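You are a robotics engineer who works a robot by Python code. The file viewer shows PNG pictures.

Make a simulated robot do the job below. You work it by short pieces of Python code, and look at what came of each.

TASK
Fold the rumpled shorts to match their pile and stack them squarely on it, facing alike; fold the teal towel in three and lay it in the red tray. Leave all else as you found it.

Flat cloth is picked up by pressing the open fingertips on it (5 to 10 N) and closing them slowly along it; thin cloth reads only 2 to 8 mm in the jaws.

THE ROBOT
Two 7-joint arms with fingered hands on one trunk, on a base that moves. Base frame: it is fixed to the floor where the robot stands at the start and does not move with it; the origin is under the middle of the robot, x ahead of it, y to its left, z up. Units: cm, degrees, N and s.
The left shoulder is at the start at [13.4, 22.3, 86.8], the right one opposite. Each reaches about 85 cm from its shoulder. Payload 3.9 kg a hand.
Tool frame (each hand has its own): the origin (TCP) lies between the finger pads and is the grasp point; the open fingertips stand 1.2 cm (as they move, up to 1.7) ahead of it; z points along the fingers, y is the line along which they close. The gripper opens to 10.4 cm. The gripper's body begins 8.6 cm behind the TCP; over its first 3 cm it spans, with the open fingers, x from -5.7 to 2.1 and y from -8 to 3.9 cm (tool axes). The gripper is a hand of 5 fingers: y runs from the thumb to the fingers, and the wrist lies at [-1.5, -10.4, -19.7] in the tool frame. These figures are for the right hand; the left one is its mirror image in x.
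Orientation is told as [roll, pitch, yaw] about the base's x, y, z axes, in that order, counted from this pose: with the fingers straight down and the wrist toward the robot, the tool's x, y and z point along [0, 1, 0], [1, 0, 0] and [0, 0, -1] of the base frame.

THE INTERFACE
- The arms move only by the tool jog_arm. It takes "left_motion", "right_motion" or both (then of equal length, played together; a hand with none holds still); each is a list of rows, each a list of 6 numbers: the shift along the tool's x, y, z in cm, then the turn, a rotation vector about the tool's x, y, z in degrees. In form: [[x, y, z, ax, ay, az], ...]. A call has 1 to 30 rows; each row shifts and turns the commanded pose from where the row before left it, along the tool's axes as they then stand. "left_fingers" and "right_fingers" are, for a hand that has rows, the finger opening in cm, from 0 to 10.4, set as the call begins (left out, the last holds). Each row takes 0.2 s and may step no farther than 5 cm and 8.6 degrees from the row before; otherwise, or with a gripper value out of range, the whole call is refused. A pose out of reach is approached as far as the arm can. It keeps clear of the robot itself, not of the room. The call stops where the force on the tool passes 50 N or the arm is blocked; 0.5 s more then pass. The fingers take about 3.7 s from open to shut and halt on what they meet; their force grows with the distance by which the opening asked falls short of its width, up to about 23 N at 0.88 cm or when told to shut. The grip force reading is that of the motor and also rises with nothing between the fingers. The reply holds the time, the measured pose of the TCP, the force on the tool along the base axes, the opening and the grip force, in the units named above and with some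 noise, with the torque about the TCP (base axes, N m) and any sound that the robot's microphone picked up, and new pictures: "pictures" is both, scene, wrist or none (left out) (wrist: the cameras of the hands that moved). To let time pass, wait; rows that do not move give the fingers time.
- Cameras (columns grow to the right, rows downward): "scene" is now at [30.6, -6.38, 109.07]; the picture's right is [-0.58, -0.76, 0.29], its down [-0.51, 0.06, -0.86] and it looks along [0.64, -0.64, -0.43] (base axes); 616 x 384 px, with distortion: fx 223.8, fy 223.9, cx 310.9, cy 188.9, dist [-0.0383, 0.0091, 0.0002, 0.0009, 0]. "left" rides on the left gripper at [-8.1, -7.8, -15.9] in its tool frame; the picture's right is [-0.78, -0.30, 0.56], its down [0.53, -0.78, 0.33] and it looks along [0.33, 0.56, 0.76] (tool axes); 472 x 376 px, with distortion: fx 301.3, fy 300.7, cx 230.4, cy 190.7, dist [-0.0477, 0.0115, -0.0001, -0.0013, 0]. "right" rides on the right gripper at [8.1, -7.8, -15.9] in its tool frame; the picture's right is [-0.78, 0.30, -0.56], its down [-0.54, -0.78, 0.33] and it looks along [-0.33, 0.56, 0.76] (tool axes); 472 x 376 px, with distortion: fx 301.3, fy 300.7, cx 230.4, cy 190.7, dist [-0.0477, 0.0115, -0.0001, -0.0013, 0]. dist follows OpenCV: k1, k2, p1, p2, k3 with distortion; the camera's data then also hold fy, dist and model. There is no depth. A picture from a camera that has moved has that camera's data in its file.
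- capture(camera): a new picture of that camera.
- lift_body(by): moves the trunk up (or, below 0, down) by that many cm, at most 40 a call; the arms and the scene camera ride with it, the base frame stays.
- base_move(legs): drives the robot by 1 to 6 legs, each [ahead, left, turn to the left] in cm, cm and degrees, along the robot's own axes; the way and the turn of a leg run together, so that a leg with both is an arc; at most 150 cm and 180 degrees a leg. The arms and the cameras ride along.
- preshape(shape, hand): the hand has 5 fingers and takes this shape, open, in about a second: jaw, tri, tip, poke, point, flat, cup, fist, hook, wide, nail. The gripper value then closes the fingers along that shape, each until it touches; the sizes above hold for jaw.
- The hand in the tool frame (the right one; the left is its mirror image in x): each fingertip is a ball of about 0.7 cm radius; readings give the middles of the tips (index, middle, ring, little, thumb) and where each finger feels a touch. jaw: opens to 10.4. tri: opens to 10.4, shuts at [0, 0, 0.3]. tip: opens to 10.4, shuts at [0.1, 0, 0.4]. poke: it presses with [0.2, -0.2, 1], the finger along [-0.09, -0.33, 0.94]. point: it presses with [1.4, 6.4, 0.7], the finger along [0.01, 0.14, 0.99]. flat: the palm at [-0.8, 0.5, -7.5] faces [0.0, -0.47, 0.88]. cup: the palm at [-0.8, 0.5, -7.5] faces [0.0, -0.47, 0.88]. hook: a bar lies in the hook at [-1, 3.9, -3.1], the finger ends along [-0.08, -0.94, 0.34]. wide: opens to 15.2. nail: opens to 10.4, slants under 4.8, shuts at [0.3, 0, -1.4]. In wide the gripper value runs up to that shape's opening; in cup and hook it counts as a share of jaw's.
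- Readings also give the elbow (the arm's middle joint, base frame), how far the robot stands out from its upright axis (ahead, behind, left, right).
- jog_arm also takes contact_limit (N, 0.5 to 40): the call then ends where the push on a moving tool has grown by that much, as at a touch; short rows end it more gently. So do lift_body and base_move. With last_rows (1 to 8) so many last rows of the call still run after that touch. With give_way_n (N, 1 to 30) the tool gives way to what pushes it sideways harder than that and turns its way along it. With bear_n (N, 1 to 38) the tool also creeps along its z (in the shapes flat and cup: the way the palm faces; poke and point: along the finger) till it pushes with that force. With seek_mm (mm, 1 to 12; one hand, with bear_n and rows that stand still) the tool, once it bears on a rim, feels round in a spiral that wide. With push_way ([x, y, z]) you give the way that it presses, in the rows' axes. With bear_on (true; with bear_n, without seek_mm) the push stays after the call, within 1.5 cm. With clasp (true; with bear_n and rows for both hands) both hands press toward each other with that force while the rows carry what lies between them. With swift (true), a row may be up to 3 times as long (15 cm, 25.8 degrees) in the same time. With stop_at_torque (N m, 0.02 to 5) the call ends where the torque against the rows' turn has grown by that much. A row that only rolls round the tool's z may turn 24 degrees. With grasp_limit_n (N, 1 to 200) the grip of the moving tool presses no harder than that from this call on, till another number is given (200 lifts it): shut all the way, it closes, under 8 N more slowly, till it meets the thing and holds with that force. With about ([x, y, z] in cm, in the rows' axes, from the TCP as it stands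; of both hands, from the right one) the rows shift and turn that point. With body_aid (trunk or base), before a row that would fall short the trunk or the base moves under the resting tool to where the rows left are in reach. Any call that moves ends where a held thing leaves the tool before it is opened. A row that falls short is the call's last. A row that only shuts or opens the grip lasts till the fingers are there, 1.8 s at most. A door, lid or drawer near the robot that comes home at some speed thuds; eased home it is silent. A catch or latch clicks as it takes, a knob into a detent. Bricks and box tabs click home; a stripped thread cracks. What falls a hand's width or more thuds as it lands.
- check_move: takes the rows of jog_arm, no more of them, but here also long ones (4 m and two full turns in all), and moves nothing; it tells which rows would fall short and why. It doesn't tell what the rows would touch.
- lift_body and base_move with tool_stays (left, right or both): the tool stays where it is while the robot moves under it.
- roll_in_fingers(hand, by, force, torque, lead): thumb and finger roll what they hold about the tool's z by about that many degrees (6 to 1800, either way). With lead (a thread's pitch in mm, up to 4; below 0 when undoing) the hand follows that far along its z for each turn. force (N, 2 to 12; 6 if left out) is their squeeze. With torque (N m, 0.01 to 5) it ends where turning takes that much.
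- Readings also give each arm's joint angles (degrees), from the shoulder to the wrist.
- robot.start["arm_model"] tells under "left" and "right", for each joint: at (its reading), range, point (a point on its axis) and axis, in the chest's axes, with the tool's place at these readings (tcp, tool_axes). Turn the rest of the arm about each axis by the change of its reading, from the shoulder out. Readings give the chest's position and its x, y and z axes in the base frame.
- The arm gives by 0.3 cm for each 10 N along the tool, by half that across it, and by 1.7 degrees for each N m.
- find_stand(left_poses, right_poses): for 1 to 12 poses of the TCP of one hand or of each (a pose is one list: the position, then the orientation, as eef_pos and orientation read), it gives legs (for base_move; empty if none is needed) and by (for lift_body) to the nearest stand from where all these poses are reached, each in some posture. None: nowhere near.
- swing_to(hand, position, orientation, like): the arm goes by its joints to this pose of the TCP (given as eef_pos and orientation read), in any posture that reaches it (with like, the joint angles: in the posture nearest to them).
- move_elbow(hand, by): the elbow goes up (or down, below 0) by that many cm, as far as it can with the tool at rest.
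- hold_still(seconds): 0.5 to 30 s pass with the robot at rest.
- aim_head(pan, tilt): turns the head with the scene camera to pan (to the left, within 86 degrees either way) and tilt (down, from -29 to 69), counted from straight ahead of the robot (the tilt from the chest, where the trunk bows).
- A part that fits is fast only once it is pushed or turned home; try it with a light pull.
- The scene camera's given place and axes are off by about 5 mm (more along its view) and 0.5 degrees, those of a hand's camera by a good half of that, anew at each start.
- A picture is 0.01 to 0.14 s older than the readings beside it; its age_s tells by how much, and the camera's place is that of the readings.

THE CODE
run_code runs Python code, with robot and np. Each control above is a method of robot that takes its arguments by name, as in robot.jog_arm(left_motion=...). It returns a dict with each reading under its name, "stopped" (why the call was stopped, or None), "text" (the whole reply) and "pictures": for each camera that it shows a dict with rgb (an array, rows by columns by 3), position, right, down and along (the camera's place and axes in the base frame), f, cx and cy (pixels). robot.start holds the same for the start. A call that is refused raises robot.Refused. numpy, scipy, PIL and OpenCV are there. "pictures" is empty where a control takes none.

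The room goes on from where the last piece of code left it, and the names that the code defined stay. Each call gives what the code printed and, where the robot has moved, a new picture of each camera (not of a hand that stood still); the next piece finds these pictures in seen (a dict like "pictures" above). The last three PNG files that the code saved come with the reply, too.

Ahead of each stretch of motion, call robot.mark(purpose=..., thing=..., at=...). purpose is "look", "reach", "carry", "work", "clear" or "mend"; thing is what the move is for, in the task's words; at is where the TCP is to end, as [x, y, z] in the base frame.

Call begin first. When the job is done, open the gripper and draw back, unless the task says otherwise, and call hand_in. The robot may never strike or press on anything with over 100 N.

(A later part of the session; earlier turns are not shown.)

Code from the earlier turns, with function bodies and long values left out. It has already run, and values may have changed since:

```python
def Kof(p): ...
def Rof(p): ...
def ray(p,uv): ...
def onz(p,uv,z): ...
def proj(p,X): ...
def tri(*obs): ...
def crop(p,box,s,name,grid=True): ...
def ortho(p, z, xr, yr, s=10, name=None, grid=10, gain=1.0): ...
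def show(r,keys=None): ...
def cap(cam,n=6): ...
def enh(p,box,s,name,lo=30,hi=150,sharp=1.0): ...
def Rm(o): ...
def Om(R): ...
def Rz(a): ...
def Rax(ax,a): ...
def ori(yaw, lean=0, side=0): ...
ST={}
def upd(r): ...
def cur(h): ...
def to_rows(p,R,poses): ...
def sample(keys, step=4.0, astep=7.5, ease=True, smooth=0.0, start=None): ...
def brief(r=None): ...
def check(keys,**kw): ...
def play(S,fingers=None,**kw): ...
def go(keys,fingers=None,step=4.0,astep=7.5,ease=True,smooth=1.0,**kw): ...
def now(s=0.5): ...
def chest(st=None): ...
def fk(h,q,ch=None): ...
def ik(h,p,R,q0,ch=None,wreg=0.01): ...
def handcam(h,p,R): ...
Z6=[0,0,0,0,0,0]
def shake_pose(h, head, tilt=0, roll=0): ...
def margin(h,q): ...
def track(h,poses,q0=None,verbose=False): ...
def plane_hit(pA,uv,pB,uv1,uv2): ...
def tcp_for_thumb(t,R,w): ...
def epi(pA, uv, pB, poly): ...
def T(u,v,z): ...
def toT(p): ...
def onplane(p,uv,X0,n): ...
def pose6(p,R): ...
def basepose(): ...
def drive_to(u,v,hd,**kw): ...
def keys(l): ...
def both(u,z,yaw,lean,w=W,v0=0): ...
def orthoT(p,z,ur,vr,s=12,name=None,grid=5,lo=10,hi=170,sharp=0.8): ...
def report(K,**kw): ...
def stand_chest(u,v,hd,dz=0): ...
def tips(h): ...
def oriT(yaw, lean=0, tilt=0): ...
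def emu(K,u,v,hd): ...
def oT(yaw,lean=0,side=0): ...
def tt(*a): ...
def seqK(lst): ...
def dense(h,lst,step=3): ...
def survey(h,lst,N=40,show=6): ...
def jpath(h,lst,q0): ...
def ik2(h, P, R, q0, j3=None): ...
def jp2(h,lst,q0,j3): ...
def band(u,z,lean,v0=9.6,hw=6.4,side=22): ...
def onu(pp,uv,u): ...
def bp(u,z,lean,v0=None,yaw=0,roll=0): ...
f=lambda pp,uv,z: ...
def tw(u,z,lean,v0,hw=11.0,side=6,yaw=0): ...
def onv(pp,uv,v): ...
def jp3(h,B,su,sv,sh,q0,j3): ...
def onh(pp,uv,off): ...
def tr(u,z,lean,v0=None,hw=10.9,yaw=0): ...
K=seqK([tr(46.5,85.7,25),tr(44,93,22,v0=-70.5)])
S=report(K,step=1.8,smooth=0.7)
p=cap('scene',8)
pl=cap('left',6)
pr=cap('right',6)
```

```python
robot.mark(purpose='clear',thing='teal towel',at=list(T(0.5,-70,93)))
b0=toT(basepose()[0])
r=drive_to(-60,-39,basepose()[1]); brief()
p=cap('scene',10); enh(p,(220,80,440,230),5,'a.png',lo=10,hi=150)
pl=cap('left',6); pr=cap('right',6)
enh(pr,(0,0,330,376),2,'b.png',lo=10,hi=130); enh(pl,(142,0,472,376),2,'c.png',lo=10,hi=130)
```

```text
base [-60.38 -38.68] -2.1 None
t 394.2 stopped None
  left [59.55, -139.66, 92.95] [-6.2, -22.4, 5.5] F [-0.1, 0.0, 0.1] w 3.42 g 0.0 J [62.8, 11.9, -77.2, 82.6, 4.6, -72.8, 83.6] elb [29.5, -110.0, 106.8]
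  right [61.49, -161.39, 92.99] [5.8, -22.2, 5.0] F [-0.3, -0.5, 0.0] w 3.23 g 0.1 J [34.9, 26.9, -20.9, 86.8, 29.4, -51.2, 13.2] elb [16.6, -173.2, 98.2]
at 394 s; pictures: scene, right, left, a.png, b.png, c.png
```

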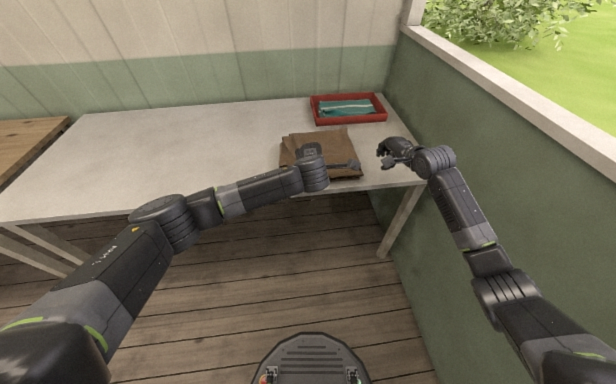

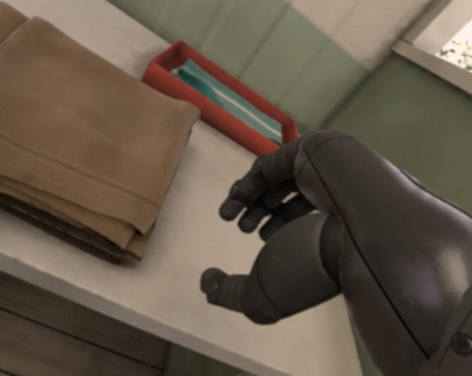

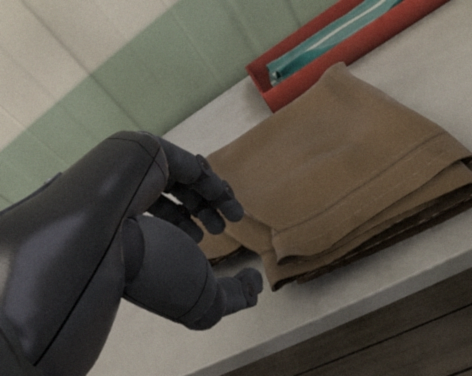

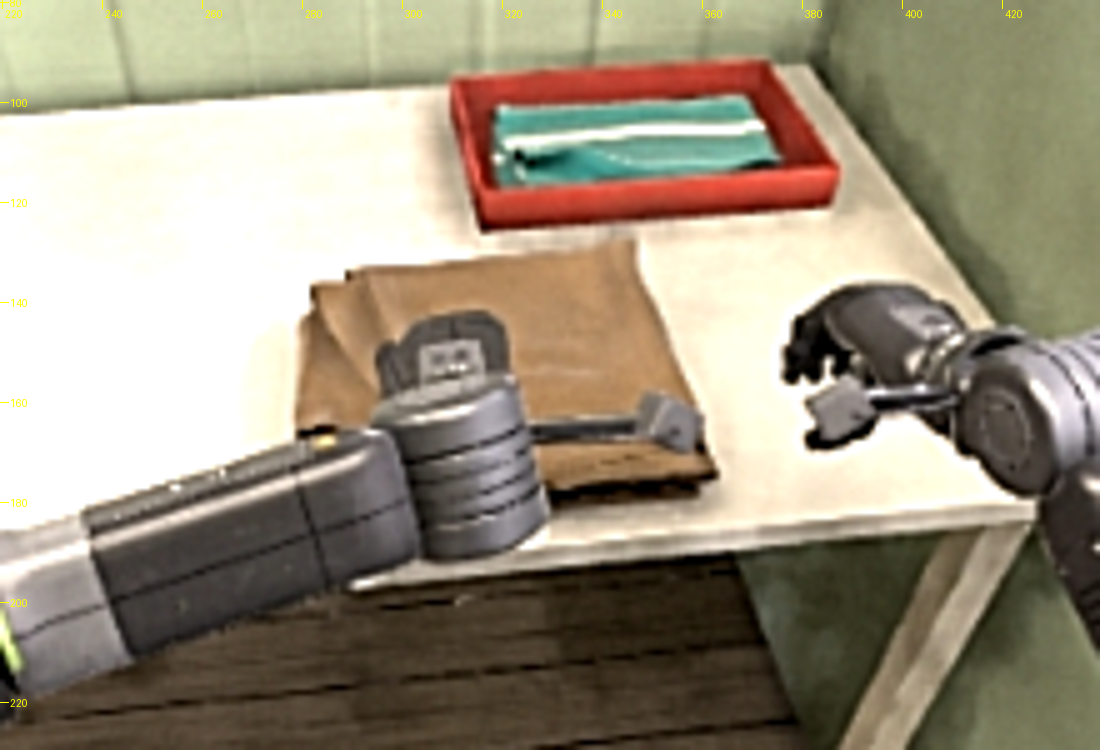

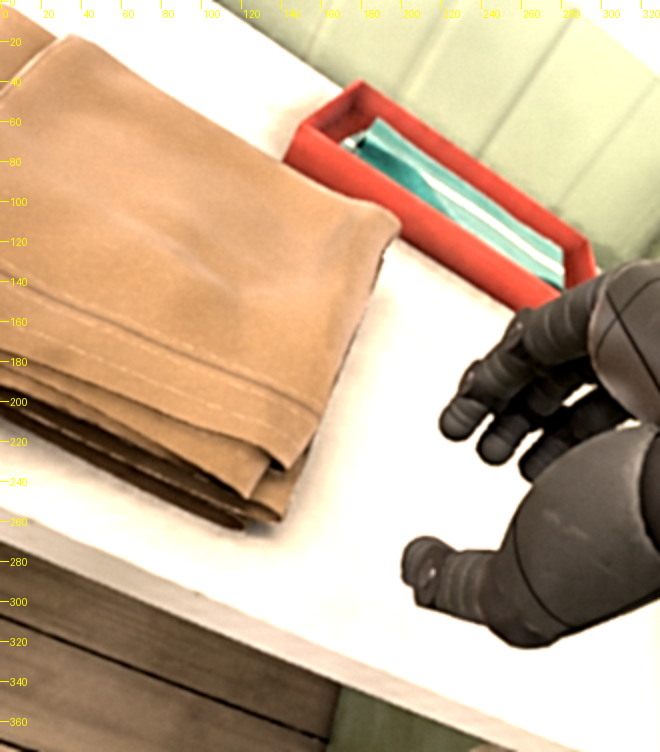

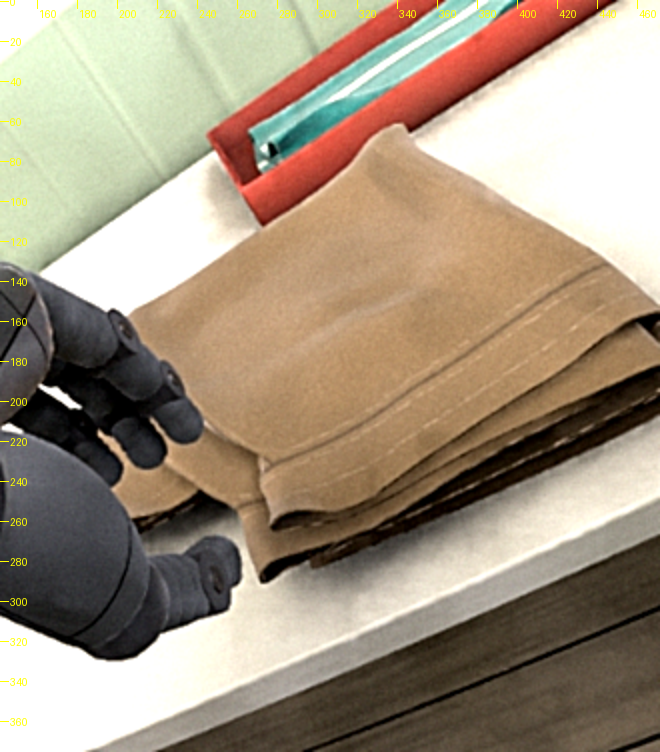

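```python
for q in [(52.7,-58,82),(51.8,-58.3,83),(50.8,-58.7,84),(49.9,-59,85),(48.7,-59,83),(47.9,-59.3,84),(46.3,-59,82),(45.7,-59.3,83),(61,-58,83.3),(47,-56.7,80.8)]:
    print(q,np.round(proj(pl,T(*q)),1),np.round(proj(p,T(*q)),1))
pl=cap('left',20); enh(pl,(240,30,340,110),10,'a.png',lo=10,hi=120)
p=cap('scene',20); enh(p,(305,88,392,130),12,'b.png',lo=10,hi=150)
```

```text
(52.7, -58, 82) [[275.5  79.4]] [[320.1 110. ]]
(51.8, -58.3, 83) [[275.4  75.8]] [[321.  109.1]]
(50.8, -58.7, 84) [[275.8  71.8]] [[322.1 108.2]]
(49.9, -59, 85) [[275.7  67.9]] [[323.1 107.2]]
(48.7, -59, 83) [[281.6  77.7]] [[323.3 112.1]]
(47.9, -59.3, 84) [[281.5  73.7]] [[324.3 111.1]]
(46.3, -59, 82) [[286.7  85.1]] [[324.  116.4]]
(45.7, -59.3, 83) [[286.5  80.8]] [[324.9 115.2]]
(61, -58, 83.3) [[265.4  65.6]] [[317.8  99.9]]
(47, -56.7, 80.8) [[278.7  95.4]] [[319.2 118.1]]
at 394 s; pictures: a.png, b.png
```

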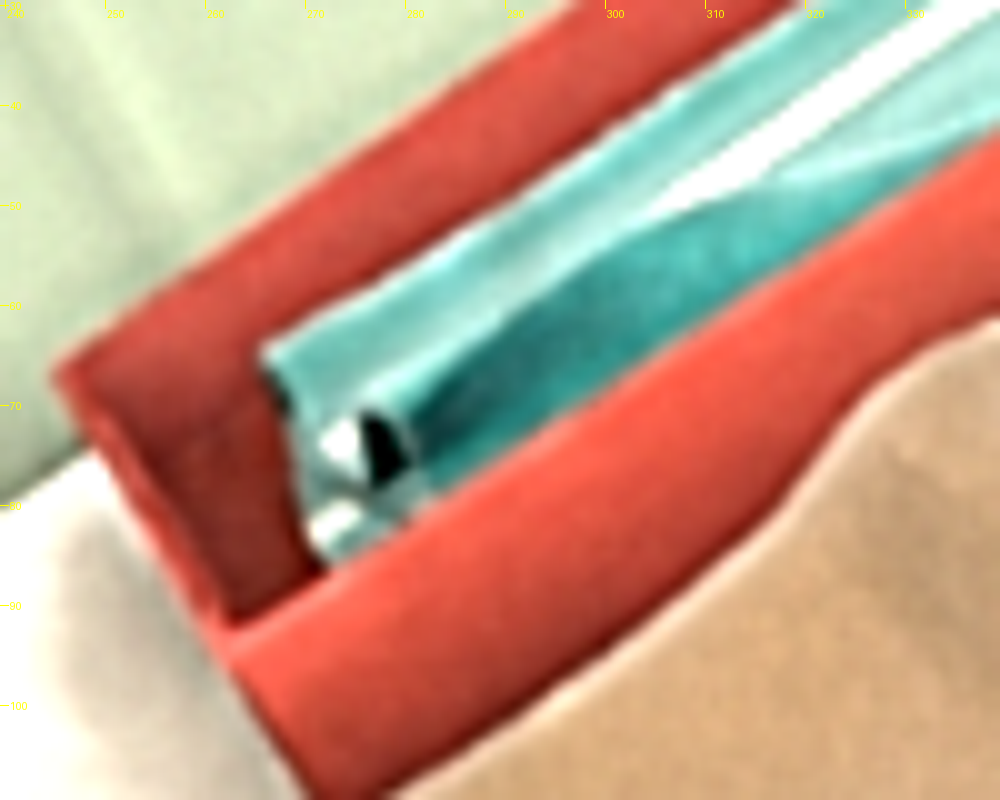

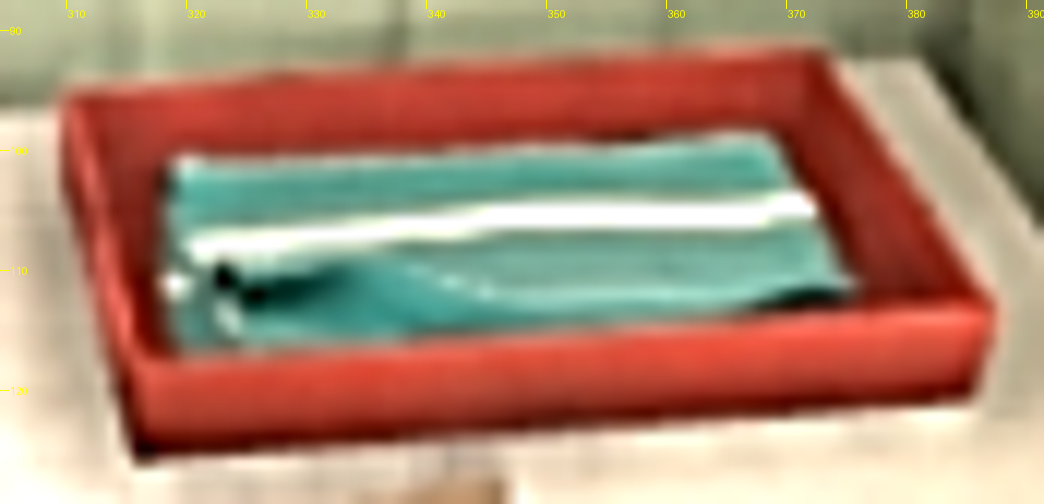

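```python
K={'left':[(T(-16,-30,95),oT(-7,22,-6))],'right':[(T(-19,-62,95),oT(-7,22,6))]}
S=report(K,step=2.2)
robot.mark(purpose='clear',thing='shorts',at=list(K['right'][0][0]))
r=play(S,fingers={'left':10.0,'right':10.0}); brief()
p=cap('scene',10); enh(p,(240,80,420,210),6,'a.png',lo=10,hi=150)
print(r['text'][-200:])
```

```text
left [ 47.  52. -71. 135.   3. -78.  82.] err 0.0 margin 9 elb [-37.   5. 107.] wr [-32. -24. 109.]
right [  9.  31. -20. 134.   6. -73.  38.] err 0.0 margin 10 elb [-58. -78.  94.] wr [-36. -63. 109.]
13 rows: every row is in reach
t 398.1 stopped None
  left [41.64, -123.4, 94.89] [-5.8, -22.0, -1.7] F [-0.2, -0.1, 0.2] w 9.53 g 0.0 J [52.4, 52.2, -77.5, 135.0, 3.0, -78.1, 85.6] elb [18.5, -89.8, 108.5]
  right [41.6, -155.47, 94.94] [5.9, -22.0, -1.7] F [-0.4, -0.6, -0.1] w 9.6 g 0.0 J [7.1, 26.8, -17.5, 133.9, 5.6, -73.9, 33.7] elb [3.6, -172.8, 92.5]
hest position: [-4.27, -135.97, 121.63]
chest axes: [[0.9993, -0.0341, -0.0149], [0.0341, 0.9994, -0.0002], [0.0149, -0.0003, 0.9999]]
head pan, tilt: [-0.1, 48.0]
stops so far: 1, the hardest at 51 N
at 398 s; pictures: scene, right, left, a.png
```

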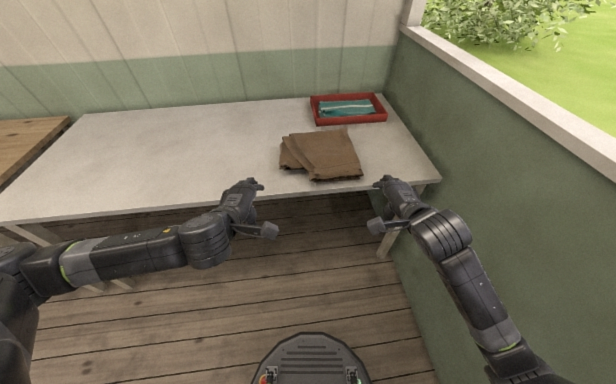

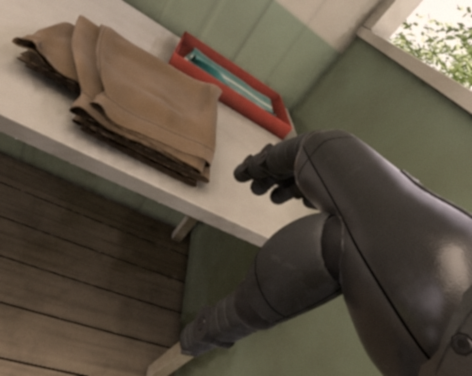

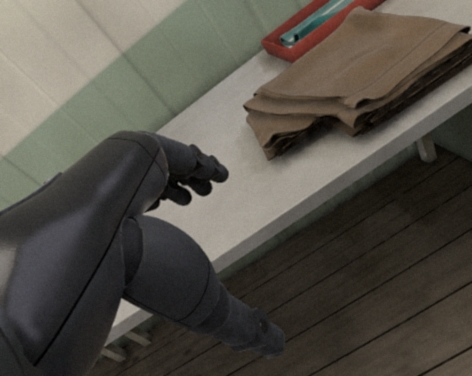

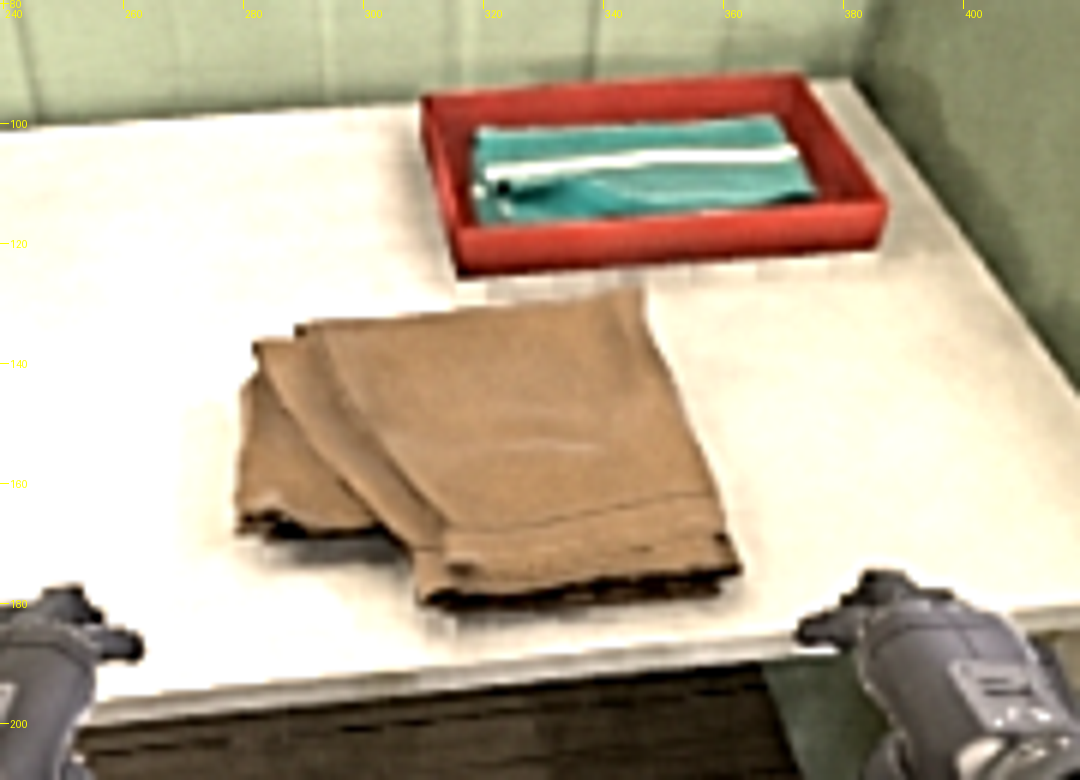

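Request:
hand_in()

```text
Handed in.
```

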